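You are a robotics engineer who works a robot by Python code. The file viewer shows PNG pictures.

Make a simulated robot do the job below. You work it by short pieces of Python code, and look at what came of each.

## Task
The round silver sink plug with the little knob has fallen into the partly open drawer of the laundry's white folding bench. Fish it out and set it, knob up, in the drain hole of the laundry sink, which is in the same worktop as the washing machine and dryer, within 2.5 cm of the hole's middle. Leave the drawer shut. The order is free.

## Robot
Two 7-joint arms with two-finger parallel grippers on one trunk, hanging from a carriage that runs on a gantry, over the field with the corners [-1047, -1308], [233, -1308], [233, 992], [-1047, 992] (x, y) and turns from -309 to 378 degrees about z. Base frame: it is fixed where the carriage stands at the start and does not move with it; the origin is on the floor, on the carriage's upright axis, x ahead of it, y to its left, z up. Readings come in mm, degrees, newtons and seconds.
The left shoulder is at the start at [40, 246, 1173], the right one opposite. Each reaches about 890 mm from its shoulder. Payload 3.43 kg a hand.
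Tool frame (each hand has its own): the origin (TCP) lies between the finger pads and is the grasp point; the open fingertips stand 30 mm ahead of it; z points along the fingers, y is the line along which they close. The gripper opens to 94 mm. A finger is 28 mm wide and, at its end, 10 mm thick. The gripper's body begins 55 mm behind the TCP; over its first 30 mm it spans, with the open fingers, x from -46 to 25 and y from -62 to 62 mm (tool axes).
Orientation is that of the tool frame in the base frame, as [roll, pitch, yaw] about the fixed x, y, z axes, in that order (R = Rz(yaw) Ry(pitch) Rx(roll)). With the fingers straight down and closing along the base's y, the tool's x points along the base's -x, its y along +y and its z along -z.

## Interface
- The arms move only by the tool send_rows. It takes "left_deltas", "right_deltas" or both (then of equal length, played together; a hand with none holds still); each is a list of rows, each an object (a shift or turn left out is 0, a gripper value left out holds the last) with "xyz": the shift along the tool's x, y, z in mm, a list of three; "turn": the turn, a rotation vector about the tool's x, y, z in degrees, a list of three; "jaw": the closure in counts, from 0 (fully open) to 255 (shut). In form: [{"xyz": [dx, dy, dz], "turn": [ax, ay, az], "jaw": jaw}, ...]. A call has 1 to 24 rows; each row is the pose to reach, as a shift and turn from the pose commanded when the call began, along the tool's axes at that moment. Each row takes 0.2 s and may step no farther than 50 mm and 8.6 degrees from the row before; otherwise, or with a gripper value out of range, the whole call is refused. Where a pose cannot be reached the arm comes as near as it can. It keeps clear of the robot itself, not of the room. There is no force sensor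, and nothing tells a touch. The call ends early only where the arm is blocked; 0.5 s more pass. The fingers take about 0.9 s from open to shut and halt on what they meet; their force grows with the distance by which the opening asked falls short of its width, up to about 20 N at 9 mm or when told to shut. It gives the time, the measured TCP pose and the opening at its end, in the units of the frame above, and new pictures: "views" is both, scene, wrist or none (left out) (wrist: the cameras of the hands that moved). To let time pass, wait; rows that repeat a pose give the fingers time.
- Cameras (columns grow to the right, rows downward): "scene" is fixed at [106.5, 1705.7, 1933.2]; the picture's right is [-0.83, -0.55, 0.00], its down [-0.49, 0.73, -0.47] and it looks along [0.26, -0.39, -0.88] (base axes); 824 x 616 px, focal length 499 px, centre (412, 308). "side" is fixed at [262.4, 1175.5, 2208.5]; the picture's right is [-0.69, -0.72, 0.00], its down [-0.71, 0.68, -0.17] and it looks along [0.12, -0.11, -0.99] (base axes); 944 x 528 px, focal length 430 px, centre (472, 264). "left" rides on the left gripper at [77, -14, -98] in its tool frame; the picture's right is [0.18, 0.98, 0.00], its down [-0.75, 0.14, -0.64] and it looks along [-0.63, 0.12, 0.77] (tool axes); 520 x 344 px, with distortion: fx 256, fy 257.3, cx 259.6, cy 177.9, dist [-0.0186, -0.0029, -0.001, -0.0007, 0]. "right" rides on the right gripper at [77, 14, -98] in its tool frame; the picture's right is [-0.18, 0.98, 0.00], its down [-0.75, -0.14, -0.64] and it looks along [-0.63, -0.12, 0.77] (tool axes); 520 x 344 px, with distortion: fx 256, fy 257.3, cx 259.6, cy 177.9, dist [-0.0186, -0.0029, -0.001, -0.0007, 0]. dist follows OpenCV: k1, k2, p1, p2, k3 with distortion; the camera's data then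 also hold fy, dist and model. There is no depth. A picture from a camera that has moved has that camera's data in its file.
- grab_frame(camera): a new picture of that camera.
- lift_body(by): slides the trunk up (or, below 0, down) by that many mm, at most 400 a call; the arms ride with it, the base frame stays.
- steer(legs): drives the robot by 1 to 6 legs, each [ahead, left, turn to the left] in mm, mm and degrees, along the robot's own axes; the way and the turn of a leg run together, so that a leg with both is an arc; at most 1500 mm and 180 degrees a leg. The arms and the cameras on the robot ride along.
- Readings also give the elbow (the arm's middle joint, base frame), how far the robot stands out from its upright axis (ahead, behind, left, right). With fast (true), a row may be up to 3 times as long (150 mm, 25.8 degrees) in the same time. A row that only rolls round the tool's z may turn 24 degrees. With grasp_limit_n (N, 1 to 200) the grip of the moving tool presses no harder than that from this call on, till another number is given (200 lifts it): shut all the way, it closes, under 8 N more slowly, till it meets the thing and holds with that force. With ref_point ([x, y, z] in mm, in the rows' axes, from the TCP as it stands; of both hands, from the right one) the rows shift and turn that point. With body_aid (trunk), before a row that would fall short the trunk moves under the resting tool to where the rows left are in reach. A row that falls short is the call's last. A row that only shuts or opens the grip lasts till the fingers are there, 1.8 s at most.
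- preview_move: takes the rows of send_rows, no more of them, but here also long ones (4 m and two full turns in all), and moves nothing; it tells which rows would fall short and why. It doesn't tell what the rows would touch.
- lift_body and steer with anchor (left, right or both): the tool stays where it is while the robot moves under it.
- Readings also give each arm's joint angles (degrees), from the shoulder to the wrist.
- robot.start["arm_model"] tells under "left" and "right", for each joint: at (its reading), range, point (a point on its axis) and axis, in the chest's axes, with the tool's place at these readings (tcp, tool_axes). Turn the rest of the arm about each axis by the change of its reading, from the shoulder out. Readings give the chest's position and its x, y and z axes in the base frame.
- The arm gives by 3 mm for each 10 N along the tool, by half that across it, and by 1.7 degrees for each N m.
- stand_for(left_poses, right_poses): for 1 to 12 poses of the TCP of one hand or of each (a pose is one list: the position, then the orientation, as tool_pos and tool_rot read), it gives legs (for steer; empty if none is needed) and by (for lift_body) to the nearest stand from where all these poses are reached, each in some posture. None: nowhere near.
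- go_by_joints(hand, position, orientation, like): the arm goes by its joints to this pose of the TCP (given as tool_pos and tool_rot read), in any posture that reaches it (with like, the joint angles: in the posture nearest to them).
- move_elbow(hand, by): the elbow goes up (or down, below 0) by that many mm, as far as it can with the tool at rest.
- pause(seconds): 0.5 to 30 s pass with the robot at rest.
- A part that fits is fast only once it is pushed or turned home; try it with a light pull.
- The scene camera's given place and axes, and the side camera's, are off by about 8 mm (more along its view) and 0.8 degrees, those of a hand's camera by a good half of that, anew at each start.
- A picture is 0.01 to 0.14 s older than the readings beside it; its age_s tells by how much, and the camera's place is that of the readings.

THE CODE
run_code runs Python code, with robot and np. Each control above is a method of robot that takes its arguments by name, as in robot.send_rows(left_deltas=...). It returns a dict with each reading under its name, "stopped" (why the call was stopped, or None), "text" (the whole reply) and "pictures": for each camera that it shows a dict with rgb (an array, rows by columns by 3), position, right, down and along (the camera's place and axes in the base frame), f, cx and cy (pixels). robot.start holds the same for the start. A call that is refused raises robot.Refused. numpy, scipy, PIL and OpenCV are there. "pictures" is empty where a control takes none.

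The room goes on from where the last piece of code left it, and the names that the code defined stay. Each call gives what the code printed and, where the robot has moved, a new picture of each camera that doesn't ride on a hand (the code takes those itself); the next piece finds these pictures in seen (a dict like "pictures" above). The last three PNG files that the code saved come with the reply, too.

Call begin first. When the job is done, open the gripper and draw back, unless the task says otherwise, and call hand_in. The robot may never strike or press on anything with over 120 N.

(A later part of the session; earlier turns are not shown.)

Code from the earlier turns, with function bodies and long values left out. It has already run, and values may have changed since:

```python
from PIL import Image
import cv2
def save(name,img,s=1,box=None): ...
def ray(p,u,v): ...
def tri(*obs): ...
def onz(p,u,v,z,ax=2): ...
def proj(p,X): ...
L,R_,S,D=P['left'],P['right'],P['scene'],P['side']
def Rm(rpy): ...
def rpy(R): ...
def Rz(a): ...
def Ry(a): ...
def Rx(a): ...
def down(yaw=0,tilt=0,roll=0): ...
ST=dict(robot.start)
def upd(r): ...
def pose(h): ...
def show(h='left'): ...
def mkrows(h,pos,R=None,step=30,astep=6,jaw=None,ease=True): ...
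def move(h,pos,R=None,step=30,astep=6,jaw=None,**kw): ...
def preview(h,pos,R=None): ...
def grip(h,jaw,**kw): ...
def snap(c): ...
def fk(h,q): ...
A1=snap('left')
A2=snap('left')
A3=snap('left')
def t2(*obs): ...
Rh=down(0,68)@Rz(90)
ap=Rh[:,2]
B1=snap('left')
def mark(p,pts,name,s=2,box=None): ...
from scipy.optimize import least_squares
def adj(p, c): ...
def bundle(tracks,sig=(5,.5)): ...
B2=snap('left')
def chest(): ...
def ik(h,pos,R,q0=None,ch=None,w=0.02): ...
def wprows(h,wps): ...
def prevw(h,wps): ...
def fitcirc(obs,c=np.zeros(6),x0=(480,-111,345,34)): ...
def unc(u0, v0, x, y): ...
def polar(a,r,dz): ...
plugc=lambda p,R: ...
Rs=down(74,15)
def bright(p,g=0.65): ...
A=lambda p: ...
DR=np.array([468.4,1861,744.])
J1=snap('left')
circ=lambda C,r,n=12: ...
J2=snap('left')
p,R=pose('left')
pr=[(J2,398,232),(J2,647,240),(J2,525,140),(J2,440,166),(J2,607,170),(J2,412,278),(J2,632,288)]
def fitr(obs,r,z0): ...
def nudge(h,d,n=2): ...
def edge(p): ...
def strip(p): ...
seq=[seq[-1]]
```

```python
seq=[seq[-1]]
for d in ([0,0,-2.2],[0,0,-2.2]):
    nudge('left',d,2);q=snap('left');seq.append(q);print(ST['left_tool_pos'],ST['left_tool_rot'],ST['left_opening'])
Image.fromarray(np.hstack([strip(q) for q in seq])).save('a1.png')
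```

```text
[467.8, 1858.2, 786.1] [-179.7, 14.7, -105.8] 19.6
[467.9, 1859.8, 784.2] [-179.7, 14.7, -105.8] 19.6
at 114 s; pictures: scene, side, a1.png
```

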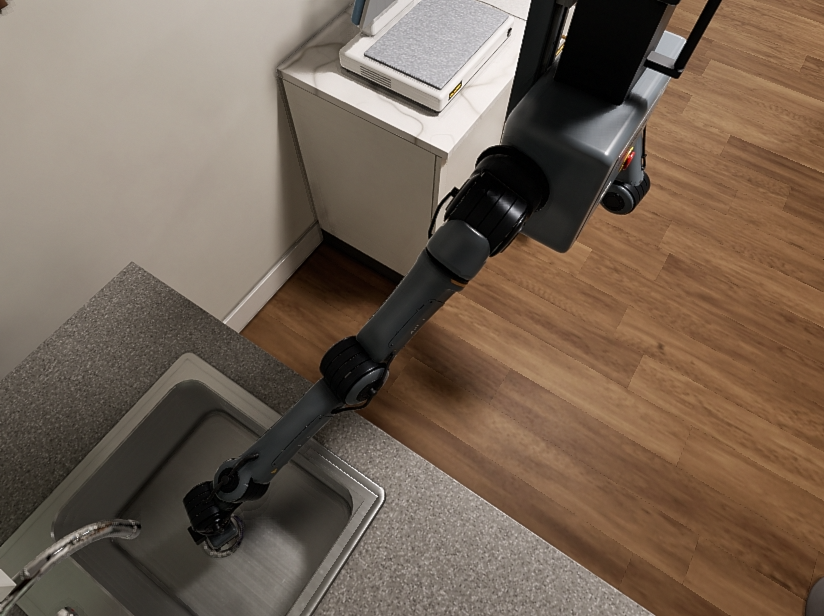

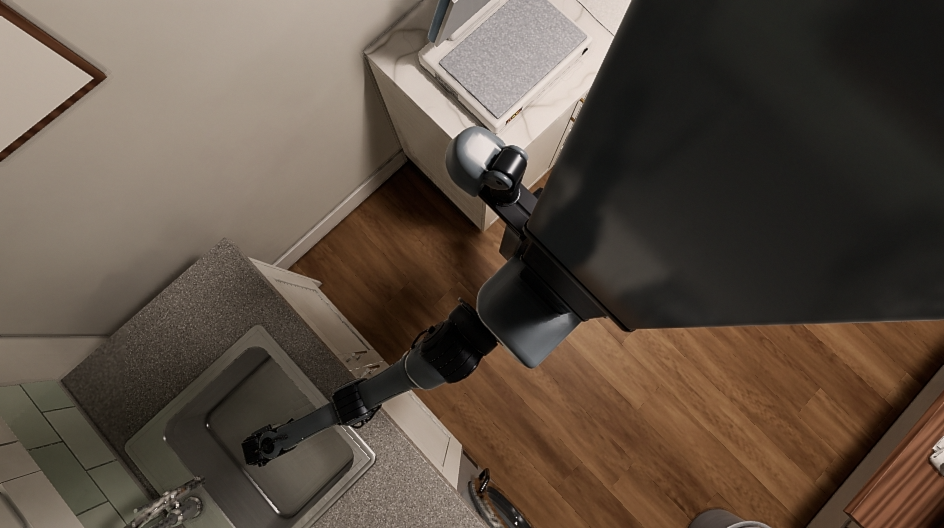

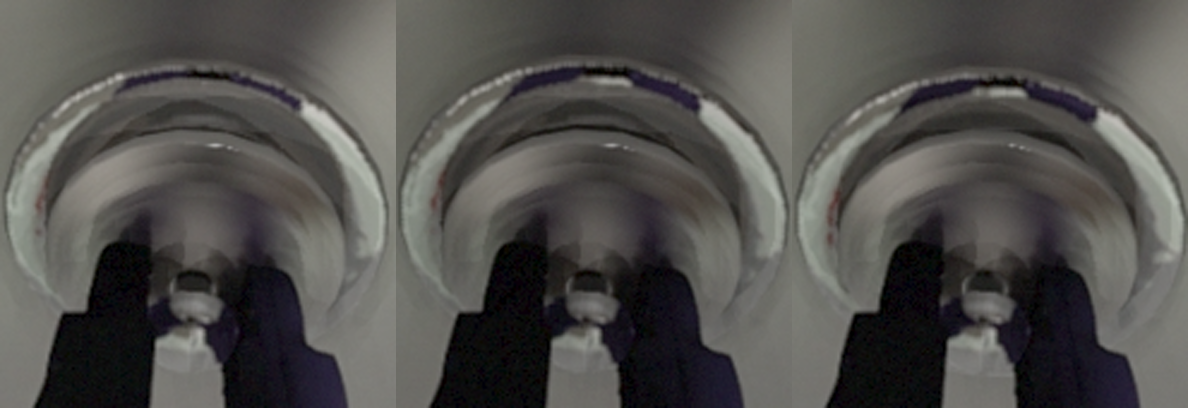

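```python
seq=[seq[-1]]
nudge('left',[0,-0.5,-2.2],2);q=snap('left');seq.append(q);show()
Image.fromarray(np.hstack([strip(q) for q in seq])).save('a1.png')
```

```text
left [468.2, 1858.5, 781.2] [-179.8, 14.8, -105.9] open 19.6 q [17.0, 47.4, 62.7, 21.8, -5.6, -56.5, 8.1] elb [349.6, 1495.6, 1109.8] base [229.0, 982.9, -0.7] chest [229.7, 983.6, 1306.1]
at 115 s; pictures: scene, side, a1.png
```

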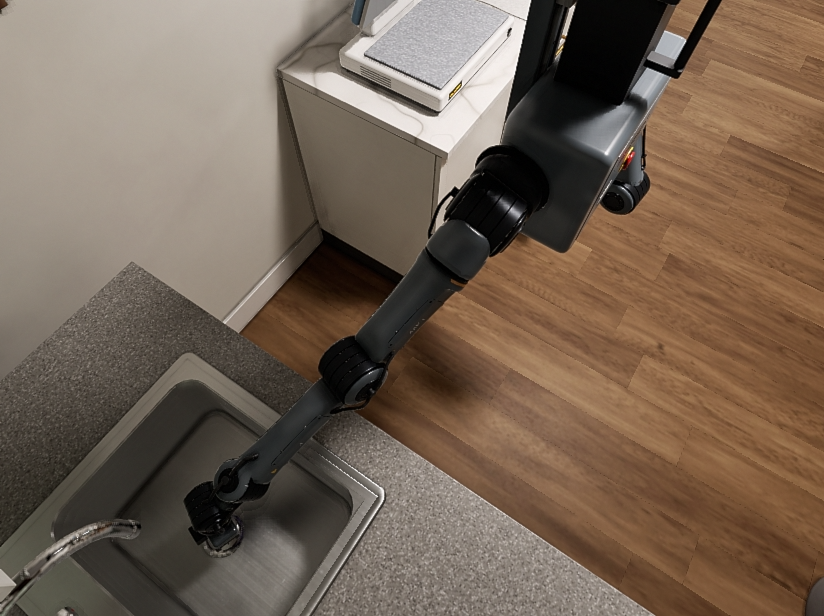

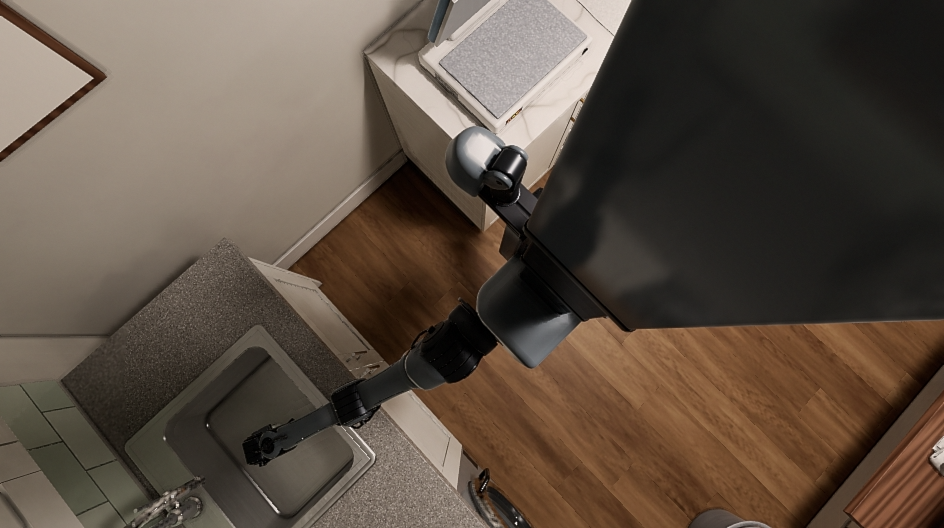

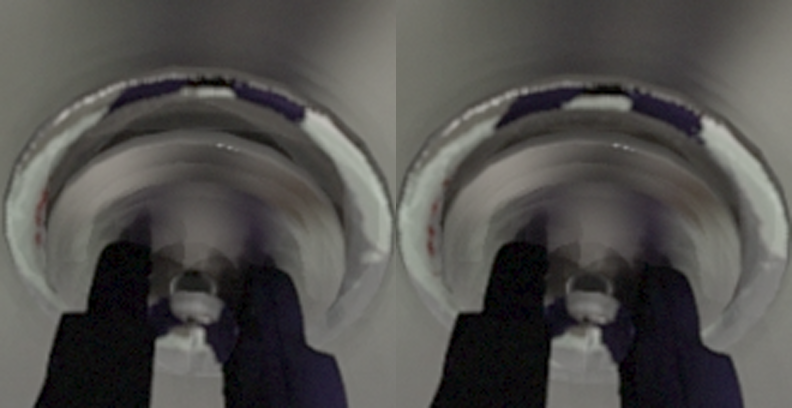

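```python
seq=[seq[-1]]
nudge('left',[0,-0.5,-2.0],2);q=snap('left');seq.append(q);show()
Image.fromarray(np.hstack([strip(q) for q in seq])).save('a1.png')
```

```text
left [468.4, 1857.5, 780.6] [-179.9, 14.8, -105.9] open 19.6 q [16.5, 46.6, 63.1, 23.5, -5.4, -57.3, 8.0] elb [346.6, 1498.3, 1101.1] base [228.9, 982.9, -0.7] chest [230.2, 983.3, 1302.3]
at 115 s; pictures: scene, side, a1.png
```

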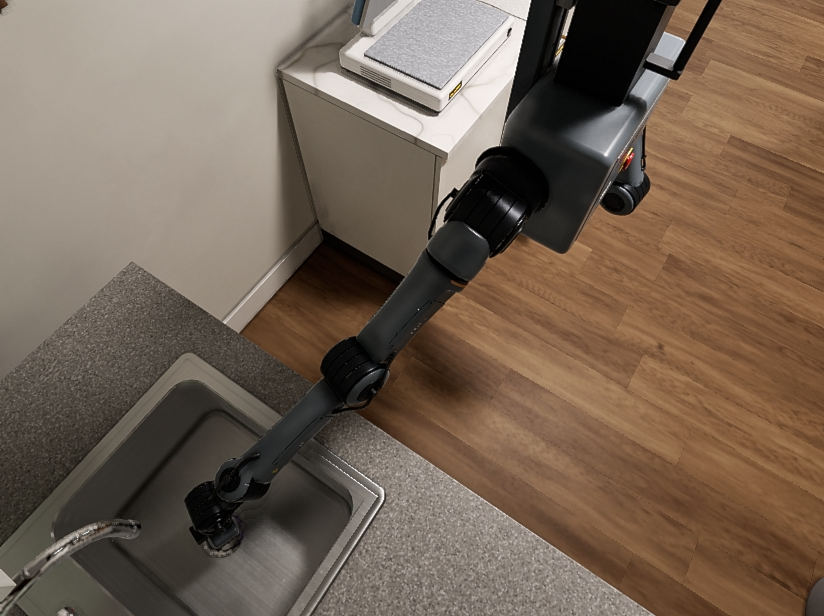

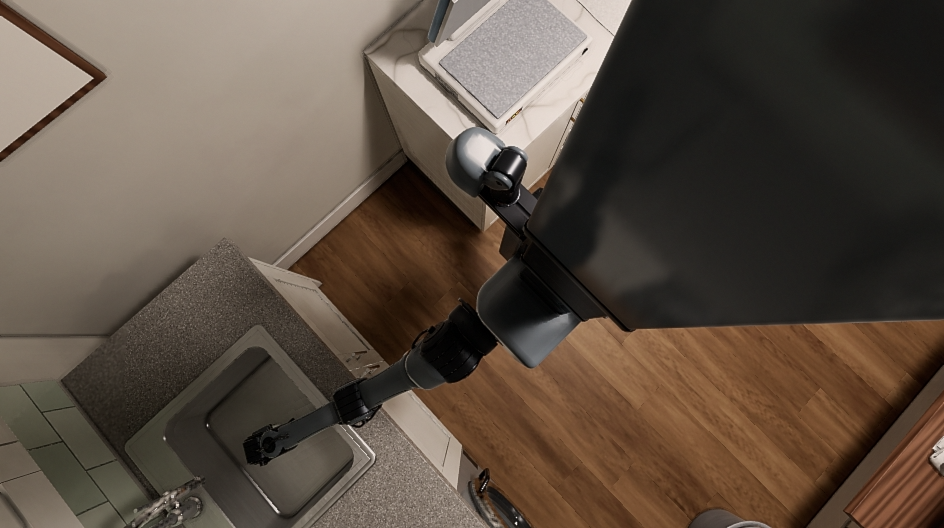

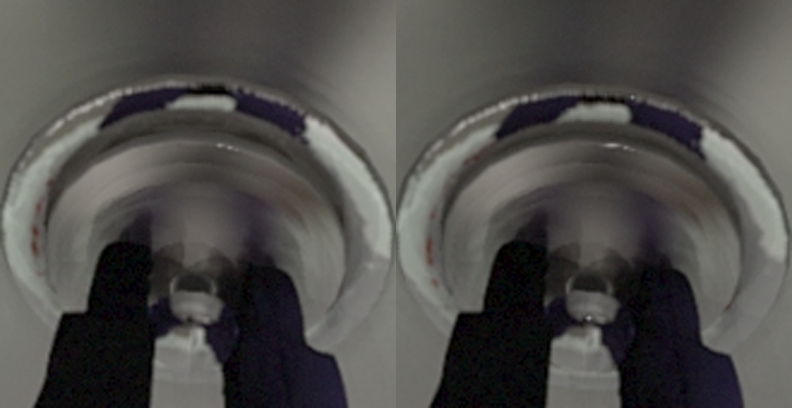

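```python
seq=[seq[-1]]
nudge('left',[0,0,-1.5],2);seq.append(snap('left'));show()
grip('left',188);seq.append(snap('left'))
grip('left',150);seq.append(snap('left'));show()
Image.fromarray(np.hstack([strip(q) for q in seq])).save('a1.png')
```

```text
left [468.4, 1857.6, 780.5] [-179.8, 14.8, -105.9] open 19.6 q [16.5, 46.7, 63.2, 23.4, -5.4, -57.3, 8.0] elb [346.6, 1498.3, 1101.1] base [229.0, 982.9, -0.7] chest [230.4, 983.2, 1302.3]
opening 24.7
opening 38.3
left [468.1, 1857.8, 778.7] [-179.8, 14.9, -105.9] open 38.3 q [16.3, 46.4, 63.3, 23.9, -5.5, -57.4, 8.0] elb [348.3, 1493.1, 1102.3] base [229.0, 982.9, -0.7] chest [230.4, 983.4, 1302.2]
at 117 s; pictures: scene, side, a1.png
```

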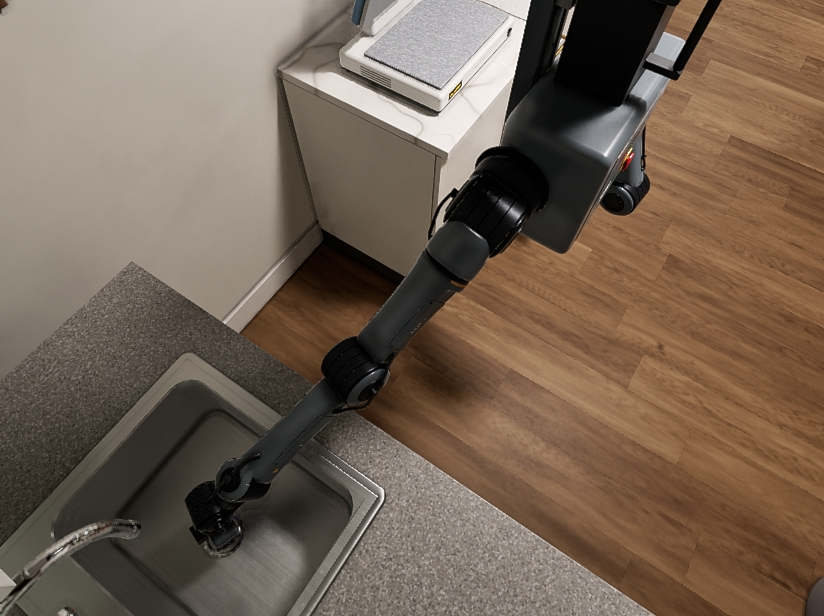

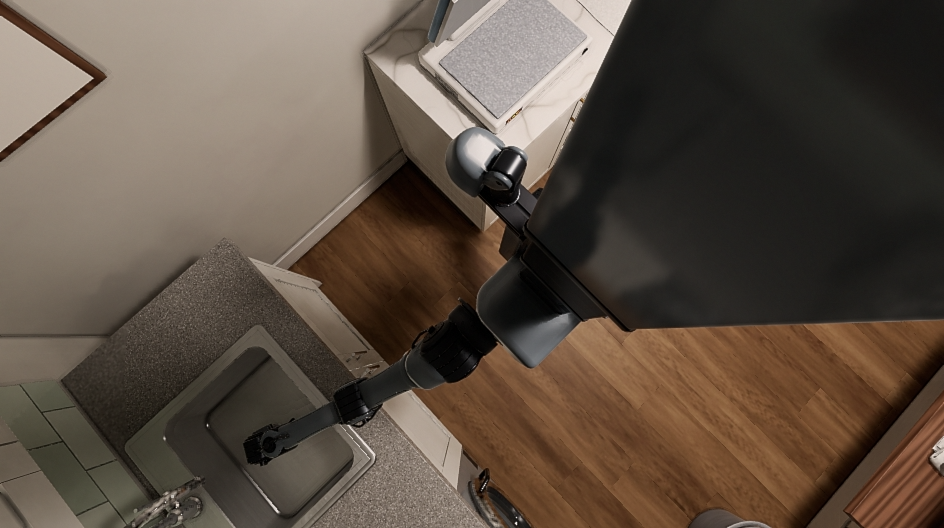

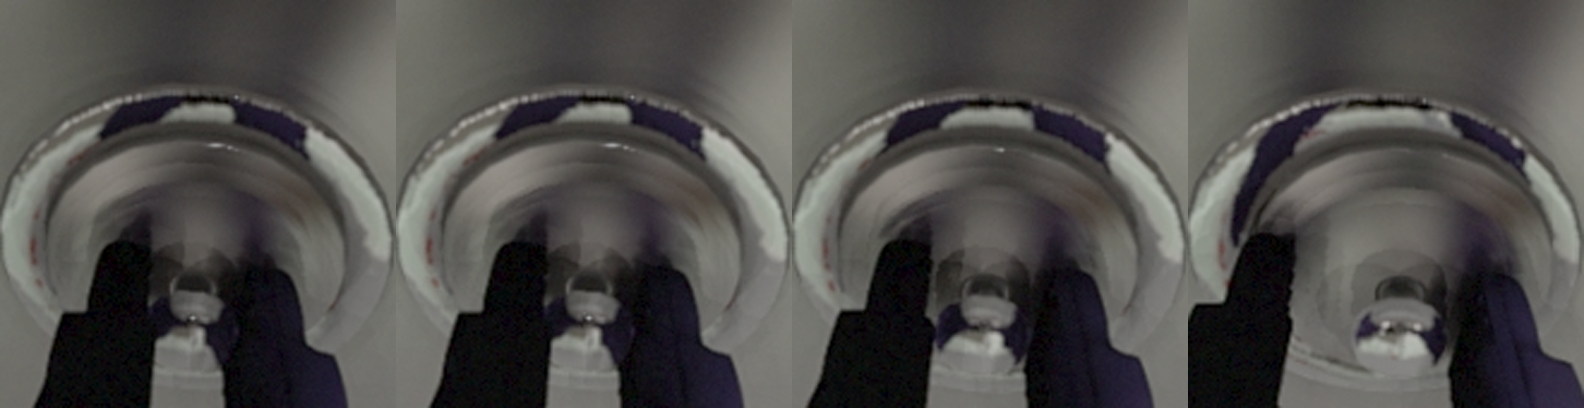

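```python
nudge('left',[0,-2,30],5)
M1=snap('left')
move('left',[462,1805,850],Rs,step=15);show()
M2=snap('left')
mark(bright(A(M1)),[DR],'a1.png',4,(140,10,400,200));mark(bright(A(M2)),[DR],'a2.png',4,(140,30,400,220))
```

```text
left at [ 464.3 1804.7  848.7] err [ 2.3 -0.3 -1.3] ang 0.2 open 38.8
left [464.3, 1804.7, 848.7] [-179.9, 14.9, -105.9] open 38.8 q [8.3, 29.0, 69.6, 66.0, -8.9, -81.1, 11.5] elb [324.9, 1418.2, 1024.2] base [229.0, 982.9, -0.7] chest [230.2, 983.2, 1302.2]
at 120 s; pictures: scene, side, a1.png, a2.png
```

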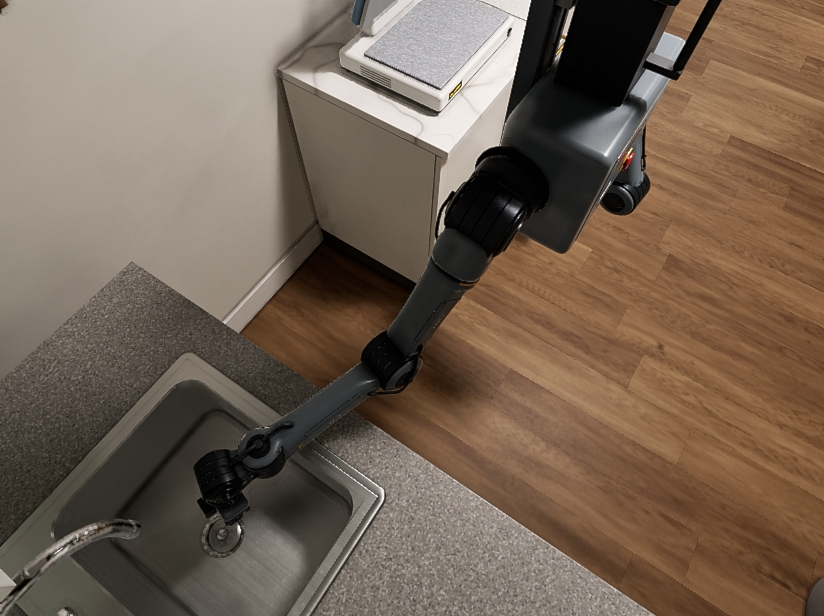

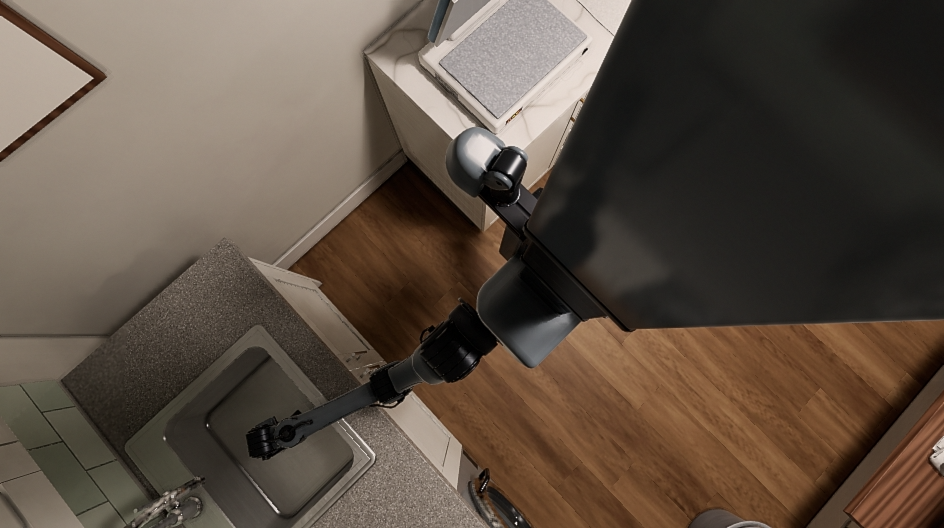

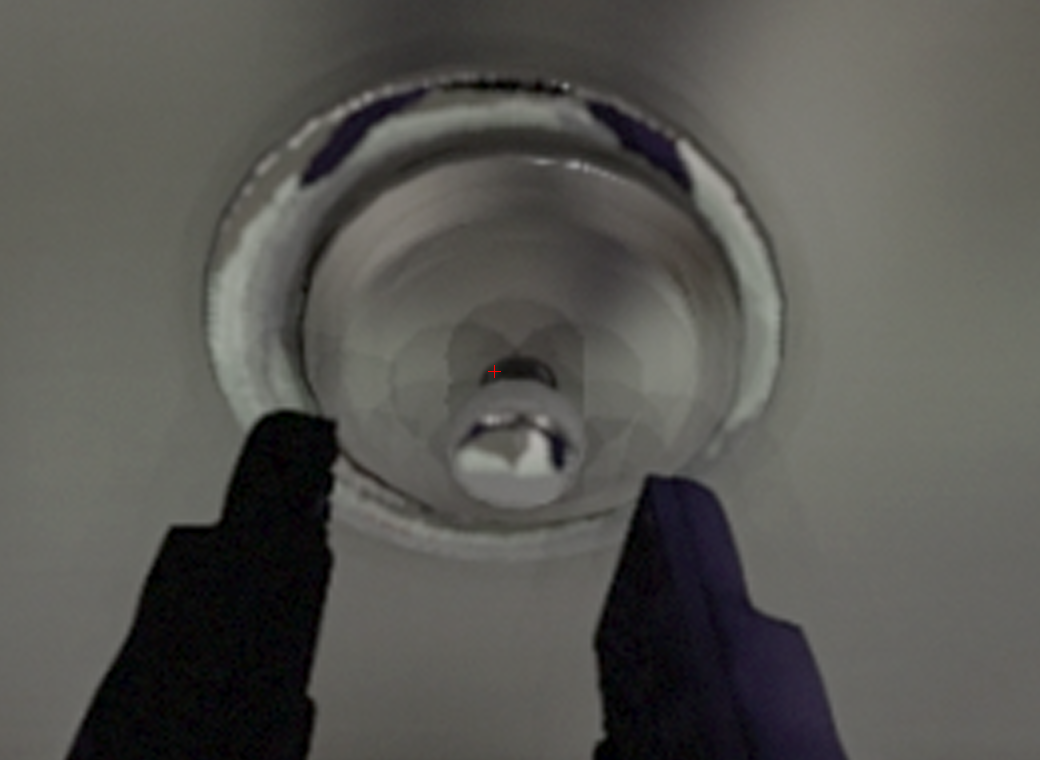

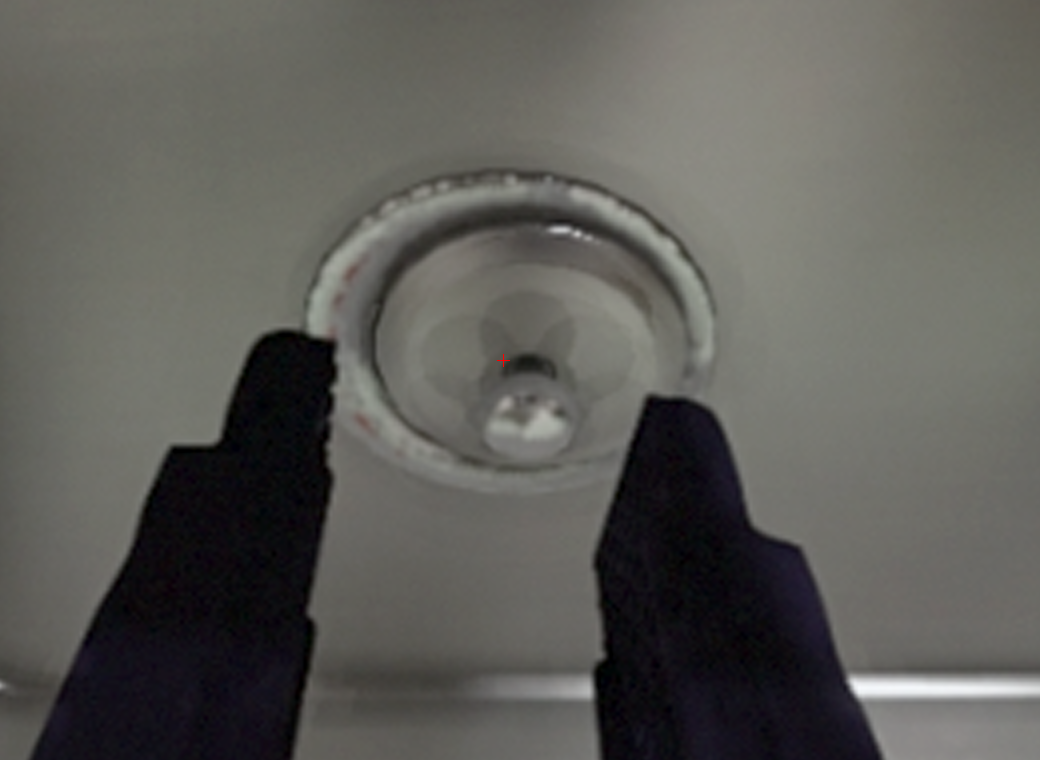

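```python
def c4(u,v,x0,y0): return 2*(x0+u/4),2*(y0+v/4)
print('plug',fitr([(M1,*c4(u,v,140,10)) for u,v in[(303,330),(740,320),(520,150),(520,522),(370,195),(680,205)]],34.7,740))
print('flange',fitr([(M1,*c4(u,v,140,10)) for u,v in[(205,300),(785,320),(490,72),(490,562),(290,140),(700,155)]],45.2,743))
upd(robot.lift_body(by=90))
move('left',[450,1745,945],Rs,step=20)
upd(robot.lift_body(by=120));show()
r=upd(robot.steer(legs=[[-100,-450,0],[-330,-730,0]]));show();show('right')
```

```text
plug (array([ 464.7, 1863. ,  741. ]), np.float64(0.5))
flange (array([ 469.2, 1863.6,  741.1]), np.float64(0.3))
left at [ 447.7 1744.2  945. ] err [-2.3 -0.8  0. ] ang 0.5 open 38.8
left [447.9, 1744.5, 1064.1] [-179.9, 15.2, -106.3] open 38.8 q [4.9, 17.9, 71.4, 84.0, -9.6, -87.3, 11.6] elb [310.2, 1363.1, 1202.6] base [228.9, 982.9, -0.7] chest [230.8, 983.7, 1513.0]
left [12.2, 579.4, 1066.3] [-180.0, 15.3, -106.9] open 38.8 q [4.9, 17.9, 71.4, 84.0, -9.6, -87.3, 11.6] elb [-130.9, 198.0, 1203.2] base [-214.3, -178.5, -1.1] chest [-215.1, -180.3, 1513.9]
right [-19.2, -455.7, 834.3] [179.9, 0.0, 178.8] open 94.0 q [-31.6, -1.8, 5.9, 96.1, -3.7, -64.4, -2.6] elb [-328.9, -416.4, 1207.3] base [-214.3, -178.5, -1.1] chest [-215.1, -180.3, 1513.9]
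at 132 s; pictures: scene, side
```

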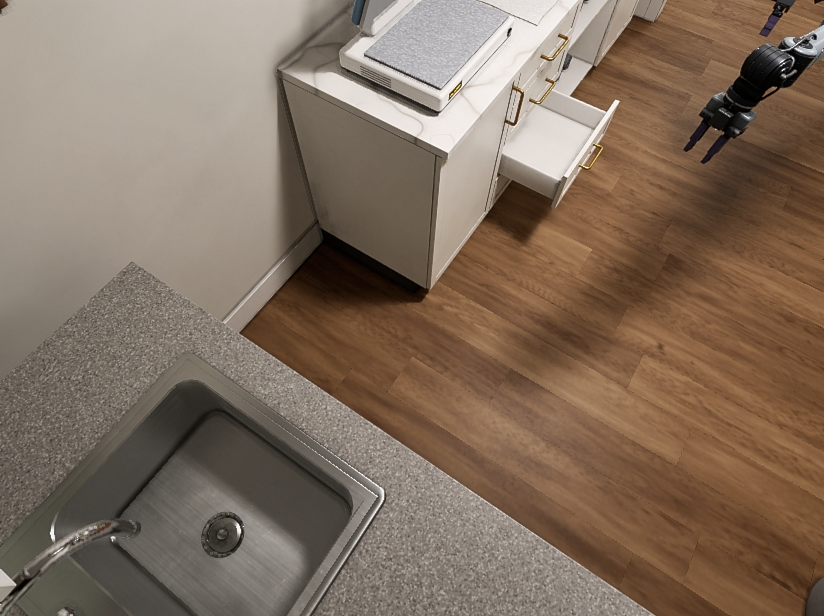

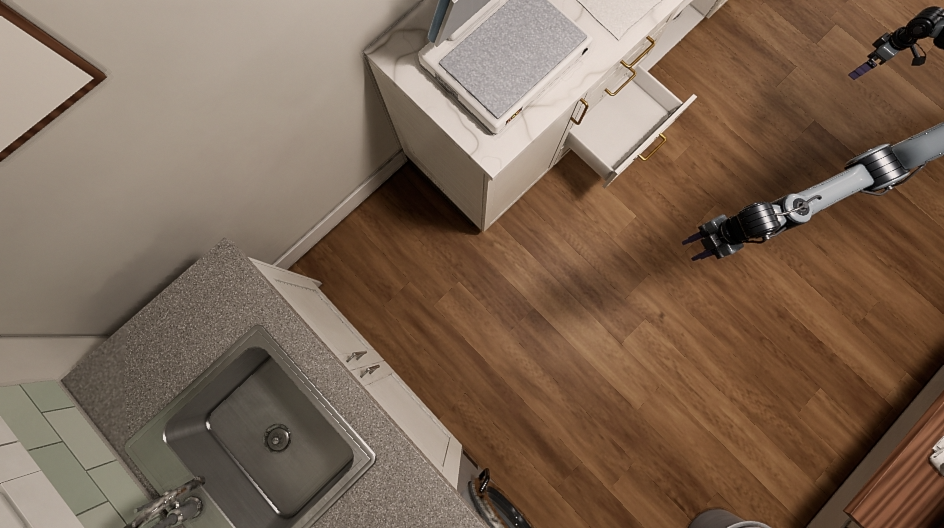

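```python
cp,cR=chest();sh=cp+cR@[40,246,0]
wps=[(polar(48,510,-490),down(48,15)),(polar(24,490,-490),down(24,15)),(np.array([260,45,cp[2]-490]),down(0,20)),(np.array([205,41,cp[2]-487]),Rh)]
prevw('left',wps)
for pp,RR in wps:
    r=move('left',pp,RR,step=35,astep=7,jaw=130)
    if r.get('stopped'): break
show()
```

```text
every row is in reach
left at [ 171.9  443.7 1023.4] err [ 1.1 -0.2 -0.6] ang 0.4 open 46.1
left at [ 276.3  263.5 1026.3] err [-0.9 -0.7  2.3] ang 0.5 open 46.1
left at [ 258.9   46.  1023.6] err [-1.1  1.  -0.3] ang 0.4 open 46.1
left at [ 204.7   39.5 1025.6] err [-0.3 -1.5 -1.3] ang 0.2 open 46.1
left [204.7, 39.5, 1025.6] [111.9, 0.2, 89.9] open 46.1 q [24.7, 46.1, -101.2, 102.0, 71.7, -35.5, -46.5] elb [-63.8, 288.1, 1279.0] base [-214.3, -178.9, -1.1] chest [-215.1, -180.8, 1513.9]
at 140 s; pictures: scene, side
```

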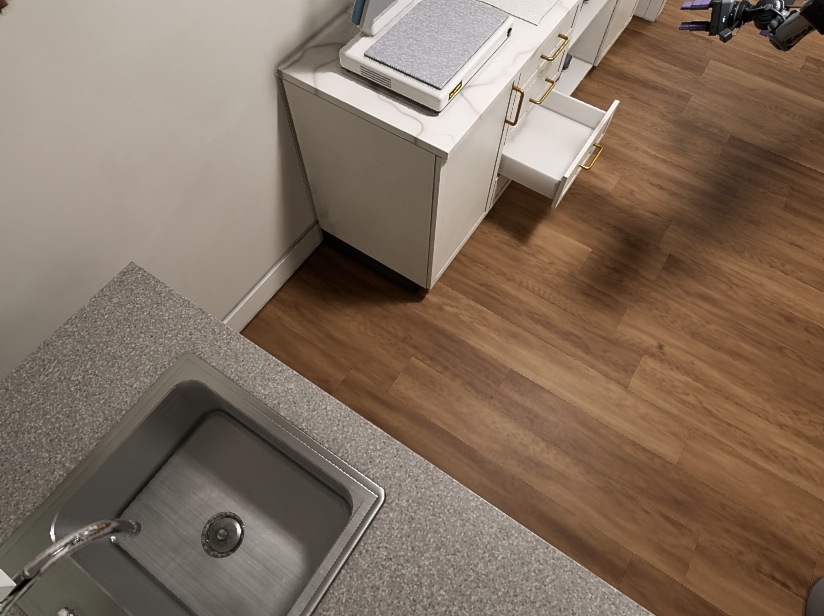

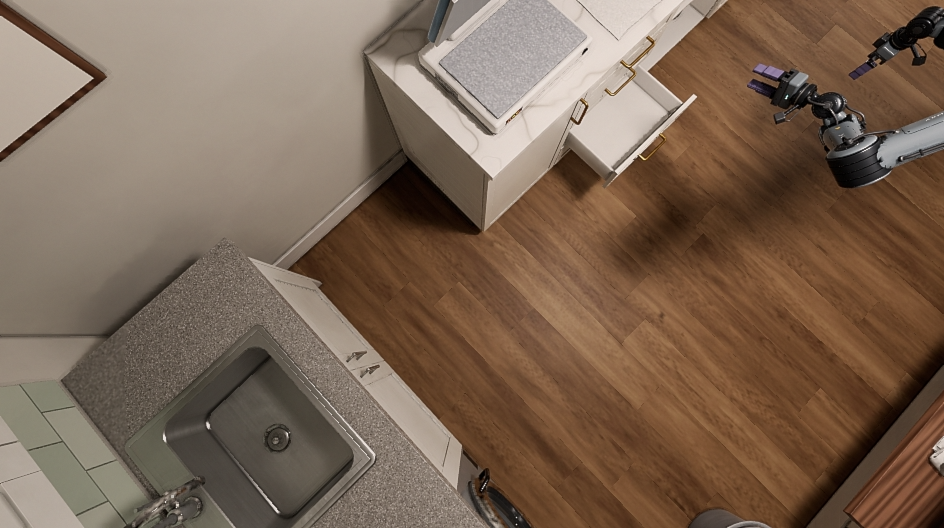

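```python
upd(robot.lift_body(by=-380));upd(robot.lift_body(by=-210));show();show('right')
N1=snap('left')
H2=np.array([281,41,404.5])
mark(A(N1),[[281,y,404.5] for y in(-20,10,41,70,100)],'b1.png')
```

```text
left [205.4, 40.6, 435.6] [112.0, 0.3, 90.0] open 46.1 q [24.4, 46.1, -100.9, 102.1, 71.6, -35.4, -46.5] elb [-64.7, 284.1, 683.6] base [-214.4, -178.9, -1.1] chest [-215.6, -181.4, 922.9]
right [-21.1, -456.4, 243.2] [180.0, 0.0, 178.8] open 94.0 q [-31.5, -1.7, 5.9, 96.0, -3.8, -64.4, -2.5] elb [-327.2, -417.7, 615.6] base [-214.4, -178.9, -1.1] chest [-215.6, -181.4, 922.9]
at 149 s; pictures: scene, side, b1.png
```

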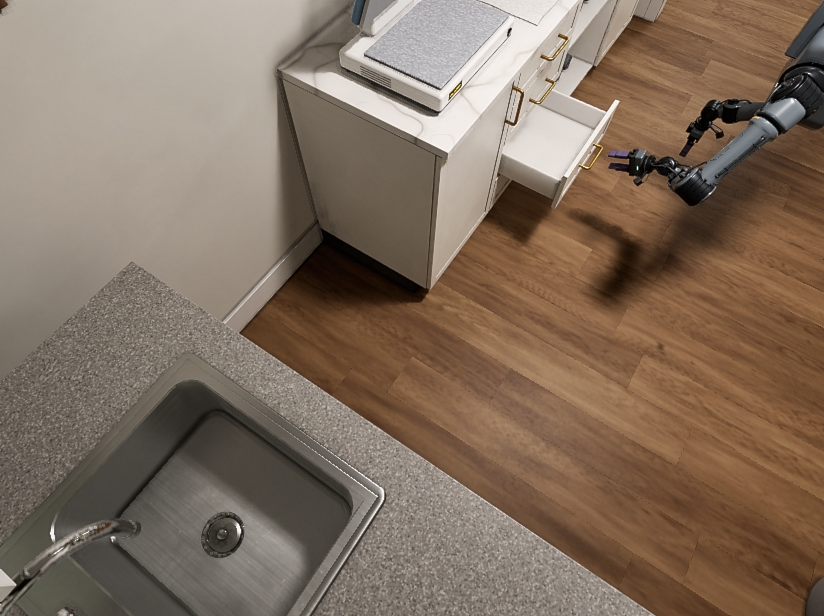

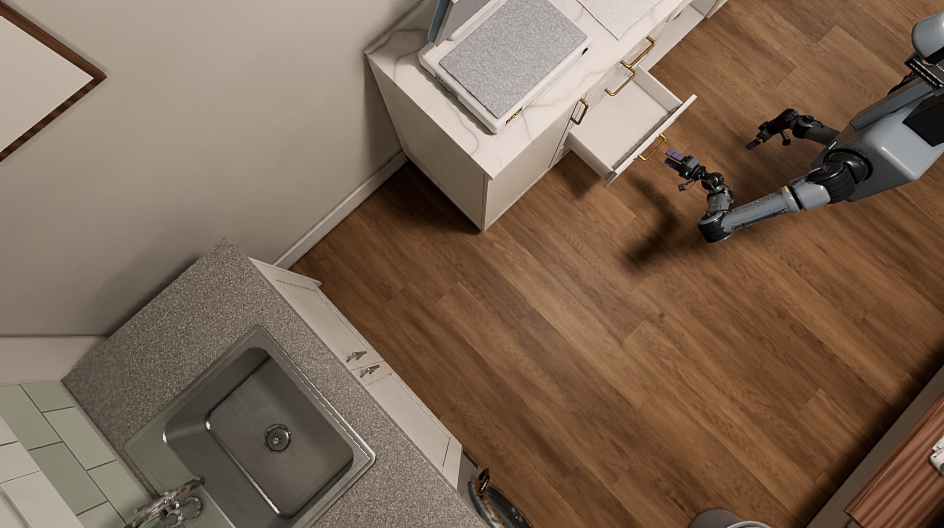

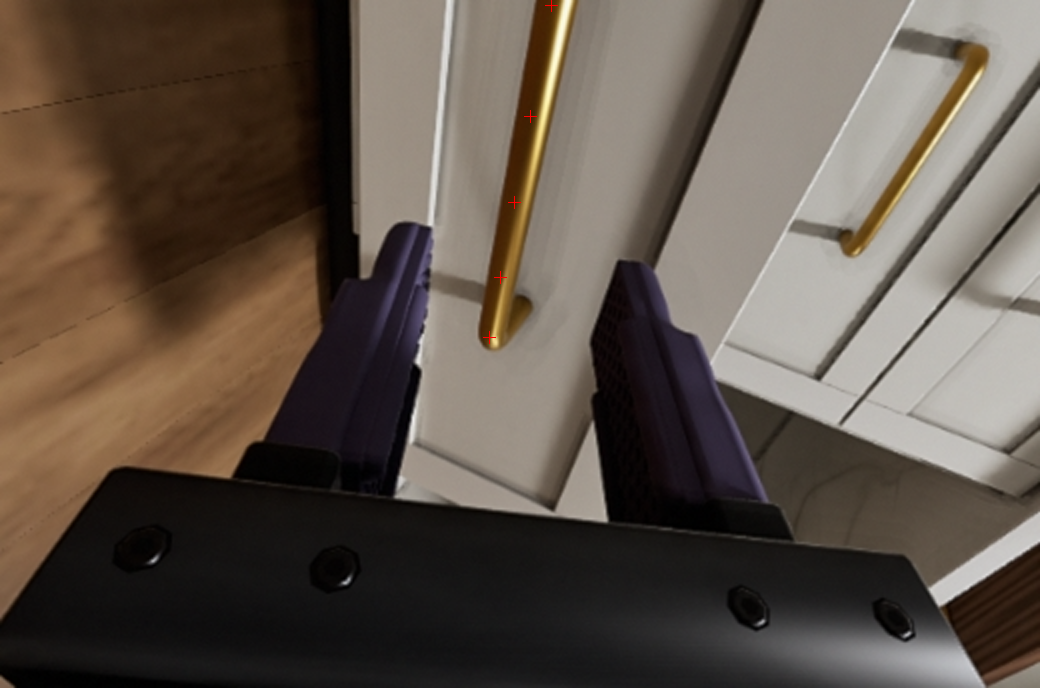

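```python
print('mid bend R',t2((A(B1),877,311),(A(B2),932,375),(A(N1),851,247)))
print('mid foot R',t2((A(B1),868,295),(A(B2),917,348),(A(N1),845,238),(R_,908,416)))
print('this foot R (start)',t2((A(L),121,12),(A(A1),435,350),(A(A2),581,299),(A(B1),510,320),(A(B2),519,402)))
print('this bend R (start)',t2((A(A1),441,320),(A(A2),594,262),(A(A3),289,208),(A(B1),481,352),(A(B2),478,460)))
move('left',H2-25*ap,Rh,step=20)
move('left',H2-8*ap,Rh,step=8)
grip('left',255);show()
p,R=pose('left')
move('left',[p[0]+130,41,407.6],Rh,step=8);show()
N2=snap('left');save('b1.png',N2['rgb'],2)
```

```text
mid bend R (array([554.1, -24.3, 590.3]), [0.7, 0.8, 0.5])
mid foot R (array([592.9, -32.8, 592.9]), [2.7, 2.0, 2.1, 6.2])
this foot R (start) (array([415. , -29. , 403.6]), [1.0, 1.0, 0.9, 0.4, 0.8])
this bend R (start) (array([380.1, -26.6, 402.9]), [1.3, 0.3, 2.2, 2.0, 0.3])
left at [255.6  42.1 412.8] err [-2.2  1.1 -1.1] ang 0.2 open 46.1
left at [274.9  39.5 408.6] err [ 1.3 -1.5  1.1] ang 0.2 open 46.1
opening 11.7
left [273.3, 39.5, 407.8] [112.3, 0.0, 90.2] open 11.7 q [28.1, 41.9, -95.9, 89.5, 57.5, -35.6, -34.9] elb [-38.9, 267.7, 679.3] base [-214.3, -178.9, -1.1] chest [-216.0, -181.5, 922.8]
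left at [402.4  40.1 407.7] err [-0.9 -0.9  0.1] ang 0.3 open 11.7
left [402.4, 40.1, 407.7] [111.8, 0.2, 90.0] open 11.7 q [37.1, 34.1, -89.4, 70.5, 36.9, -31.3, -20.8] elb [13.6, 224.8, 681.2] base [-214.3, -178.9, -1.1] chest [-216.3, -182.1, 921.5]
at 156 s; pictures: scene, side, b1.png
```

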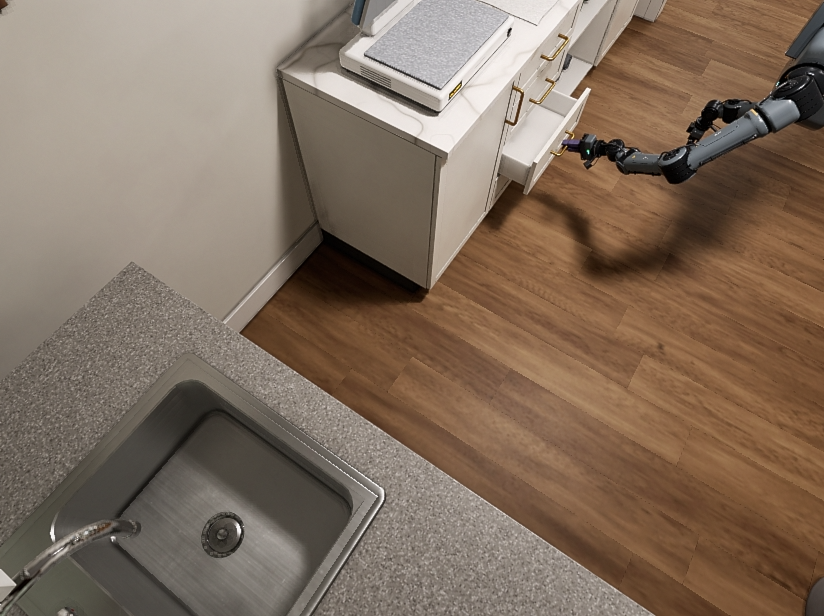

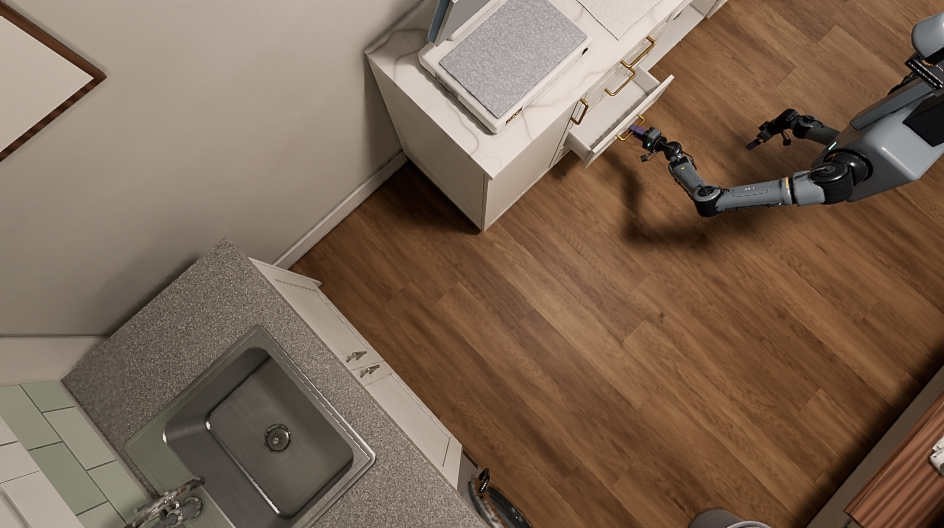

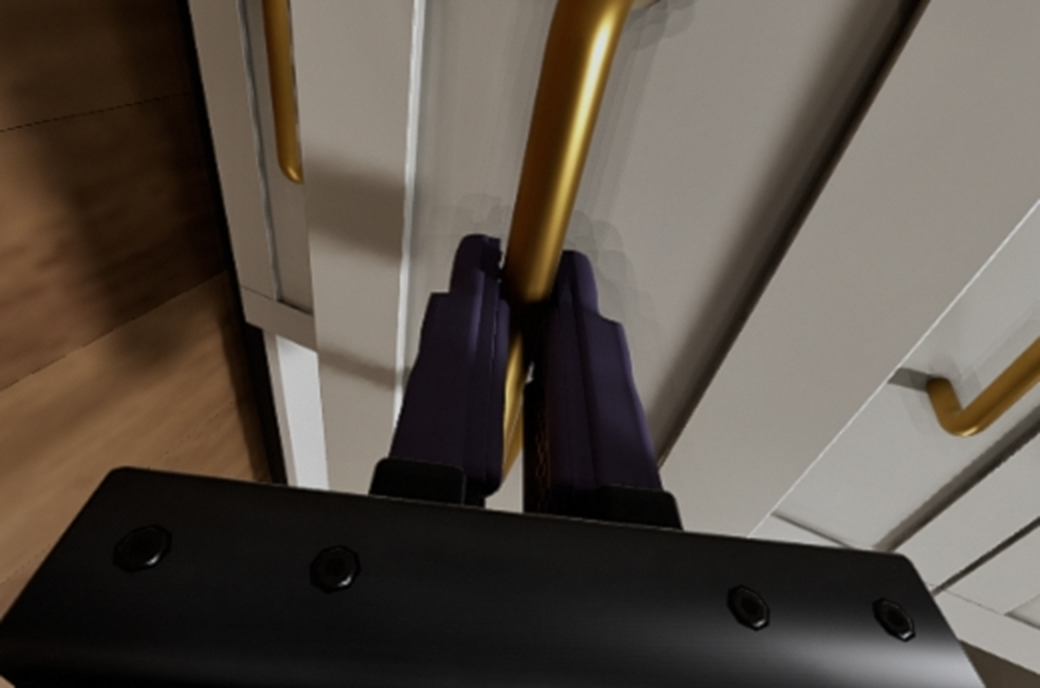

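```python
grip('left',150)
upd(robot.steer(legs=[[130,0,0]],anchor='left'));show()
move('left',[402,40.5,407.6],Rh,step=5)
grip('left',255)
move('left',[524,40.5,407.6],Rh,step=8);show()
N3=snap('left');save('b1.png',N3['rgb'],2)
```

```text
opening 38.9
left [402.2, 40.9, 408.8] [111.4, -0.1, 90.1] open 38.9 q [28.3, 42.2, -96.8, 89.6, 58.9, -35.0, -35.2] elb [89.4, 263.3, 682.0] base [-85.3, -180.3, -0.7] chest [-85.6, -184.1, 921.2]
left at [402.   40.4 408.1] err [ 0.  -0.1  0.5] ang 0.4 open 38.9
opening 12.0
left at [524.5  40.9 406.9] err [ 0.5  0.4 -0.7] ang 0.2 open 12.0
left [524.5, 40.9, 406.9] [112.1, 0.2, 90.0] open 12.0 q [36.1, 35.2, -89.0, 72.7, 37.6, -31.7, -22.0] elb [134.3, 230.7, 682.1] base [-85.2, -180.3, -0.7] chest [-85.3, -184.0, 920.9]
at 167 s; pictures: scene, side, b1.png
```

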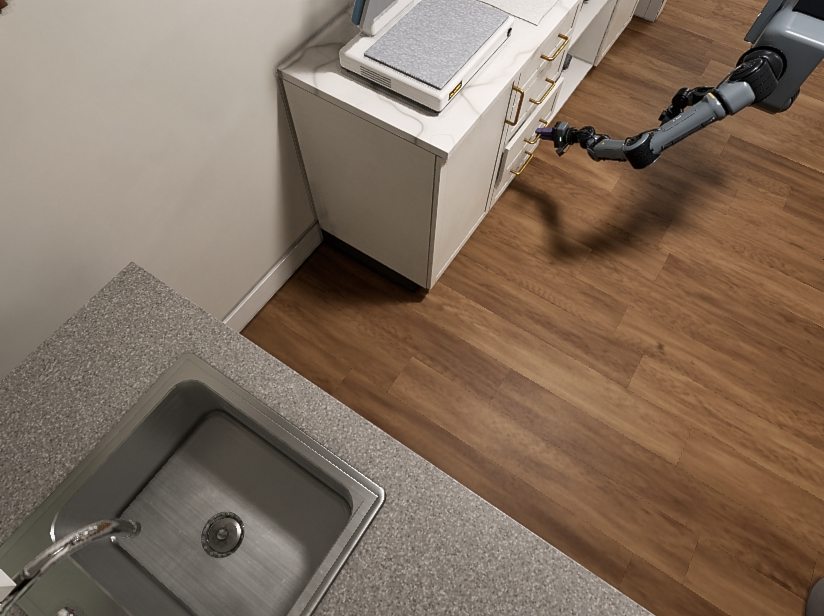

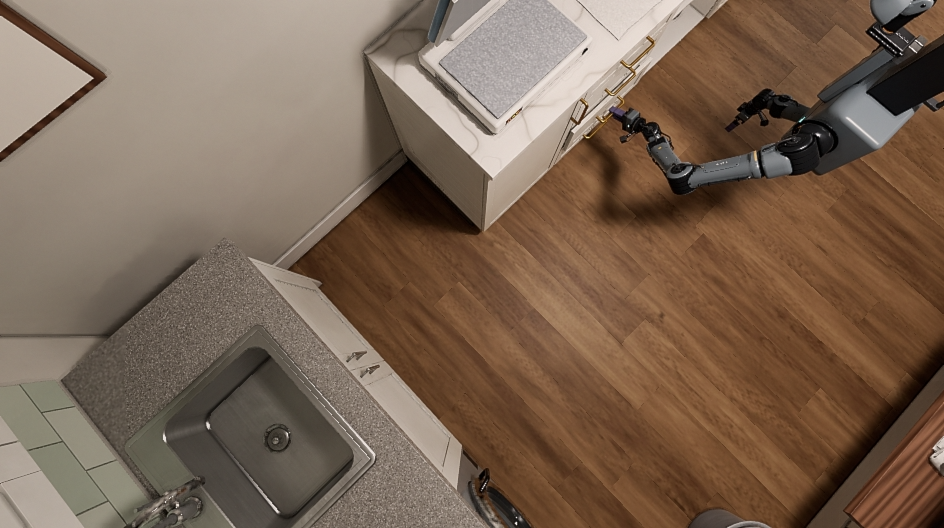

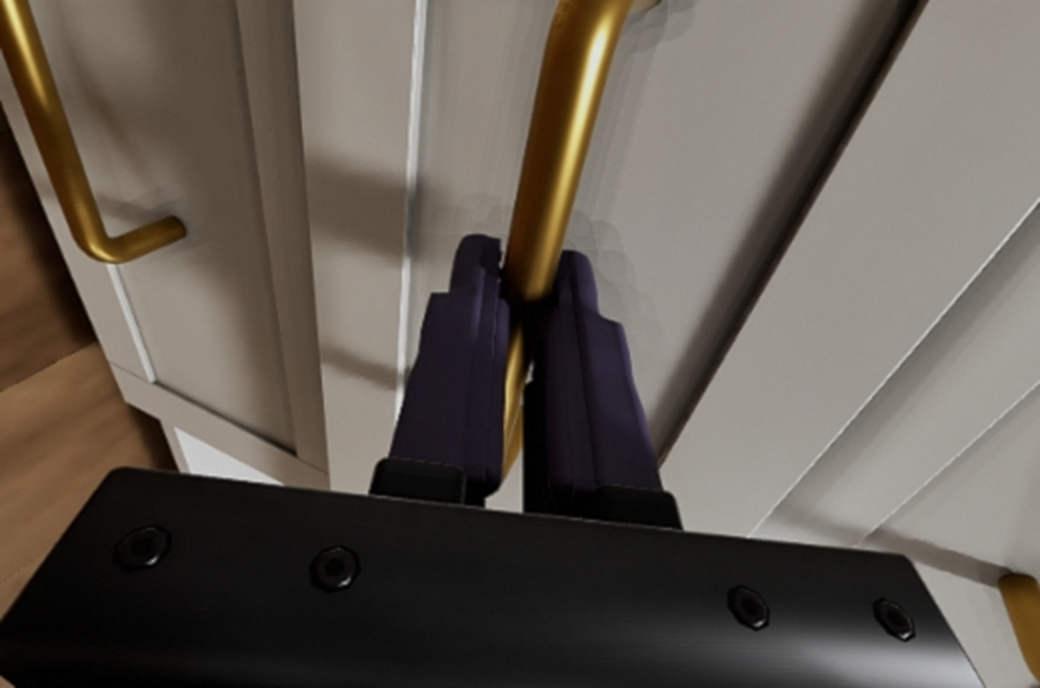

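```python
def flow(a,b,pts):
    ga,gb=[cv2.cvtColor(x['rgb'],cv2.COLOR_RGB2GRAY) for x in(a,b)]
    p1,st,er=cv2.calcOpticalFlowPyrLK(ga,gb,np.float32(pts).reshape(-1,1,2),None,winSize=(21,21),maxLevel=2)
    return p1.reshape(-1,2)
pts=np.float32([[55,128],[90,114]]);prev=N3;slow=0
for i in range(11):
    nudge('left',[3,0,0],2);q=snap('left');p1=flow(prev,q,pts);d=np.linalg.norm(p1-pts,axis=1)
    print(i,ST['left_tool_pos'],d.round(2),ST['left_opening']);pts=p1;prev=q
    slow=slow+1 if d.mean()<0.8 else 0
    if slow>=2: break
save('b1.png',q['rgb'],2)
```

```text
0 [527.5, 39.8, 408.1] [4.05 3.86] 12.0
1 [529.6, 40.2, 408.0] [2.94 2.13] 12.0
2 [532.3, 40.7, 408.7] [2.33 2.49] 12.0
3 [534.8, 40.3, 406.8] [3.53 2.82] 12.0
4 [538.4, 39.9, 408.2] [3.88 3.79] 12.0
5 [540.4, 40.6, 406.4] [2.85 2.49] 12.0
6 [543.5, 41.7, 407.7] [4.65 4.44] 12.0
7 [546.4, 41.1, 408.0] [3.  2.9] 12.1
8 [546.4, 41.1, 408.0] [0.19 0.31] 12.0
9 [548.9, 39.7, 406.8] [0.62 0.68] 12.0
at 174 s; pictures: scene, side, b1.png
```

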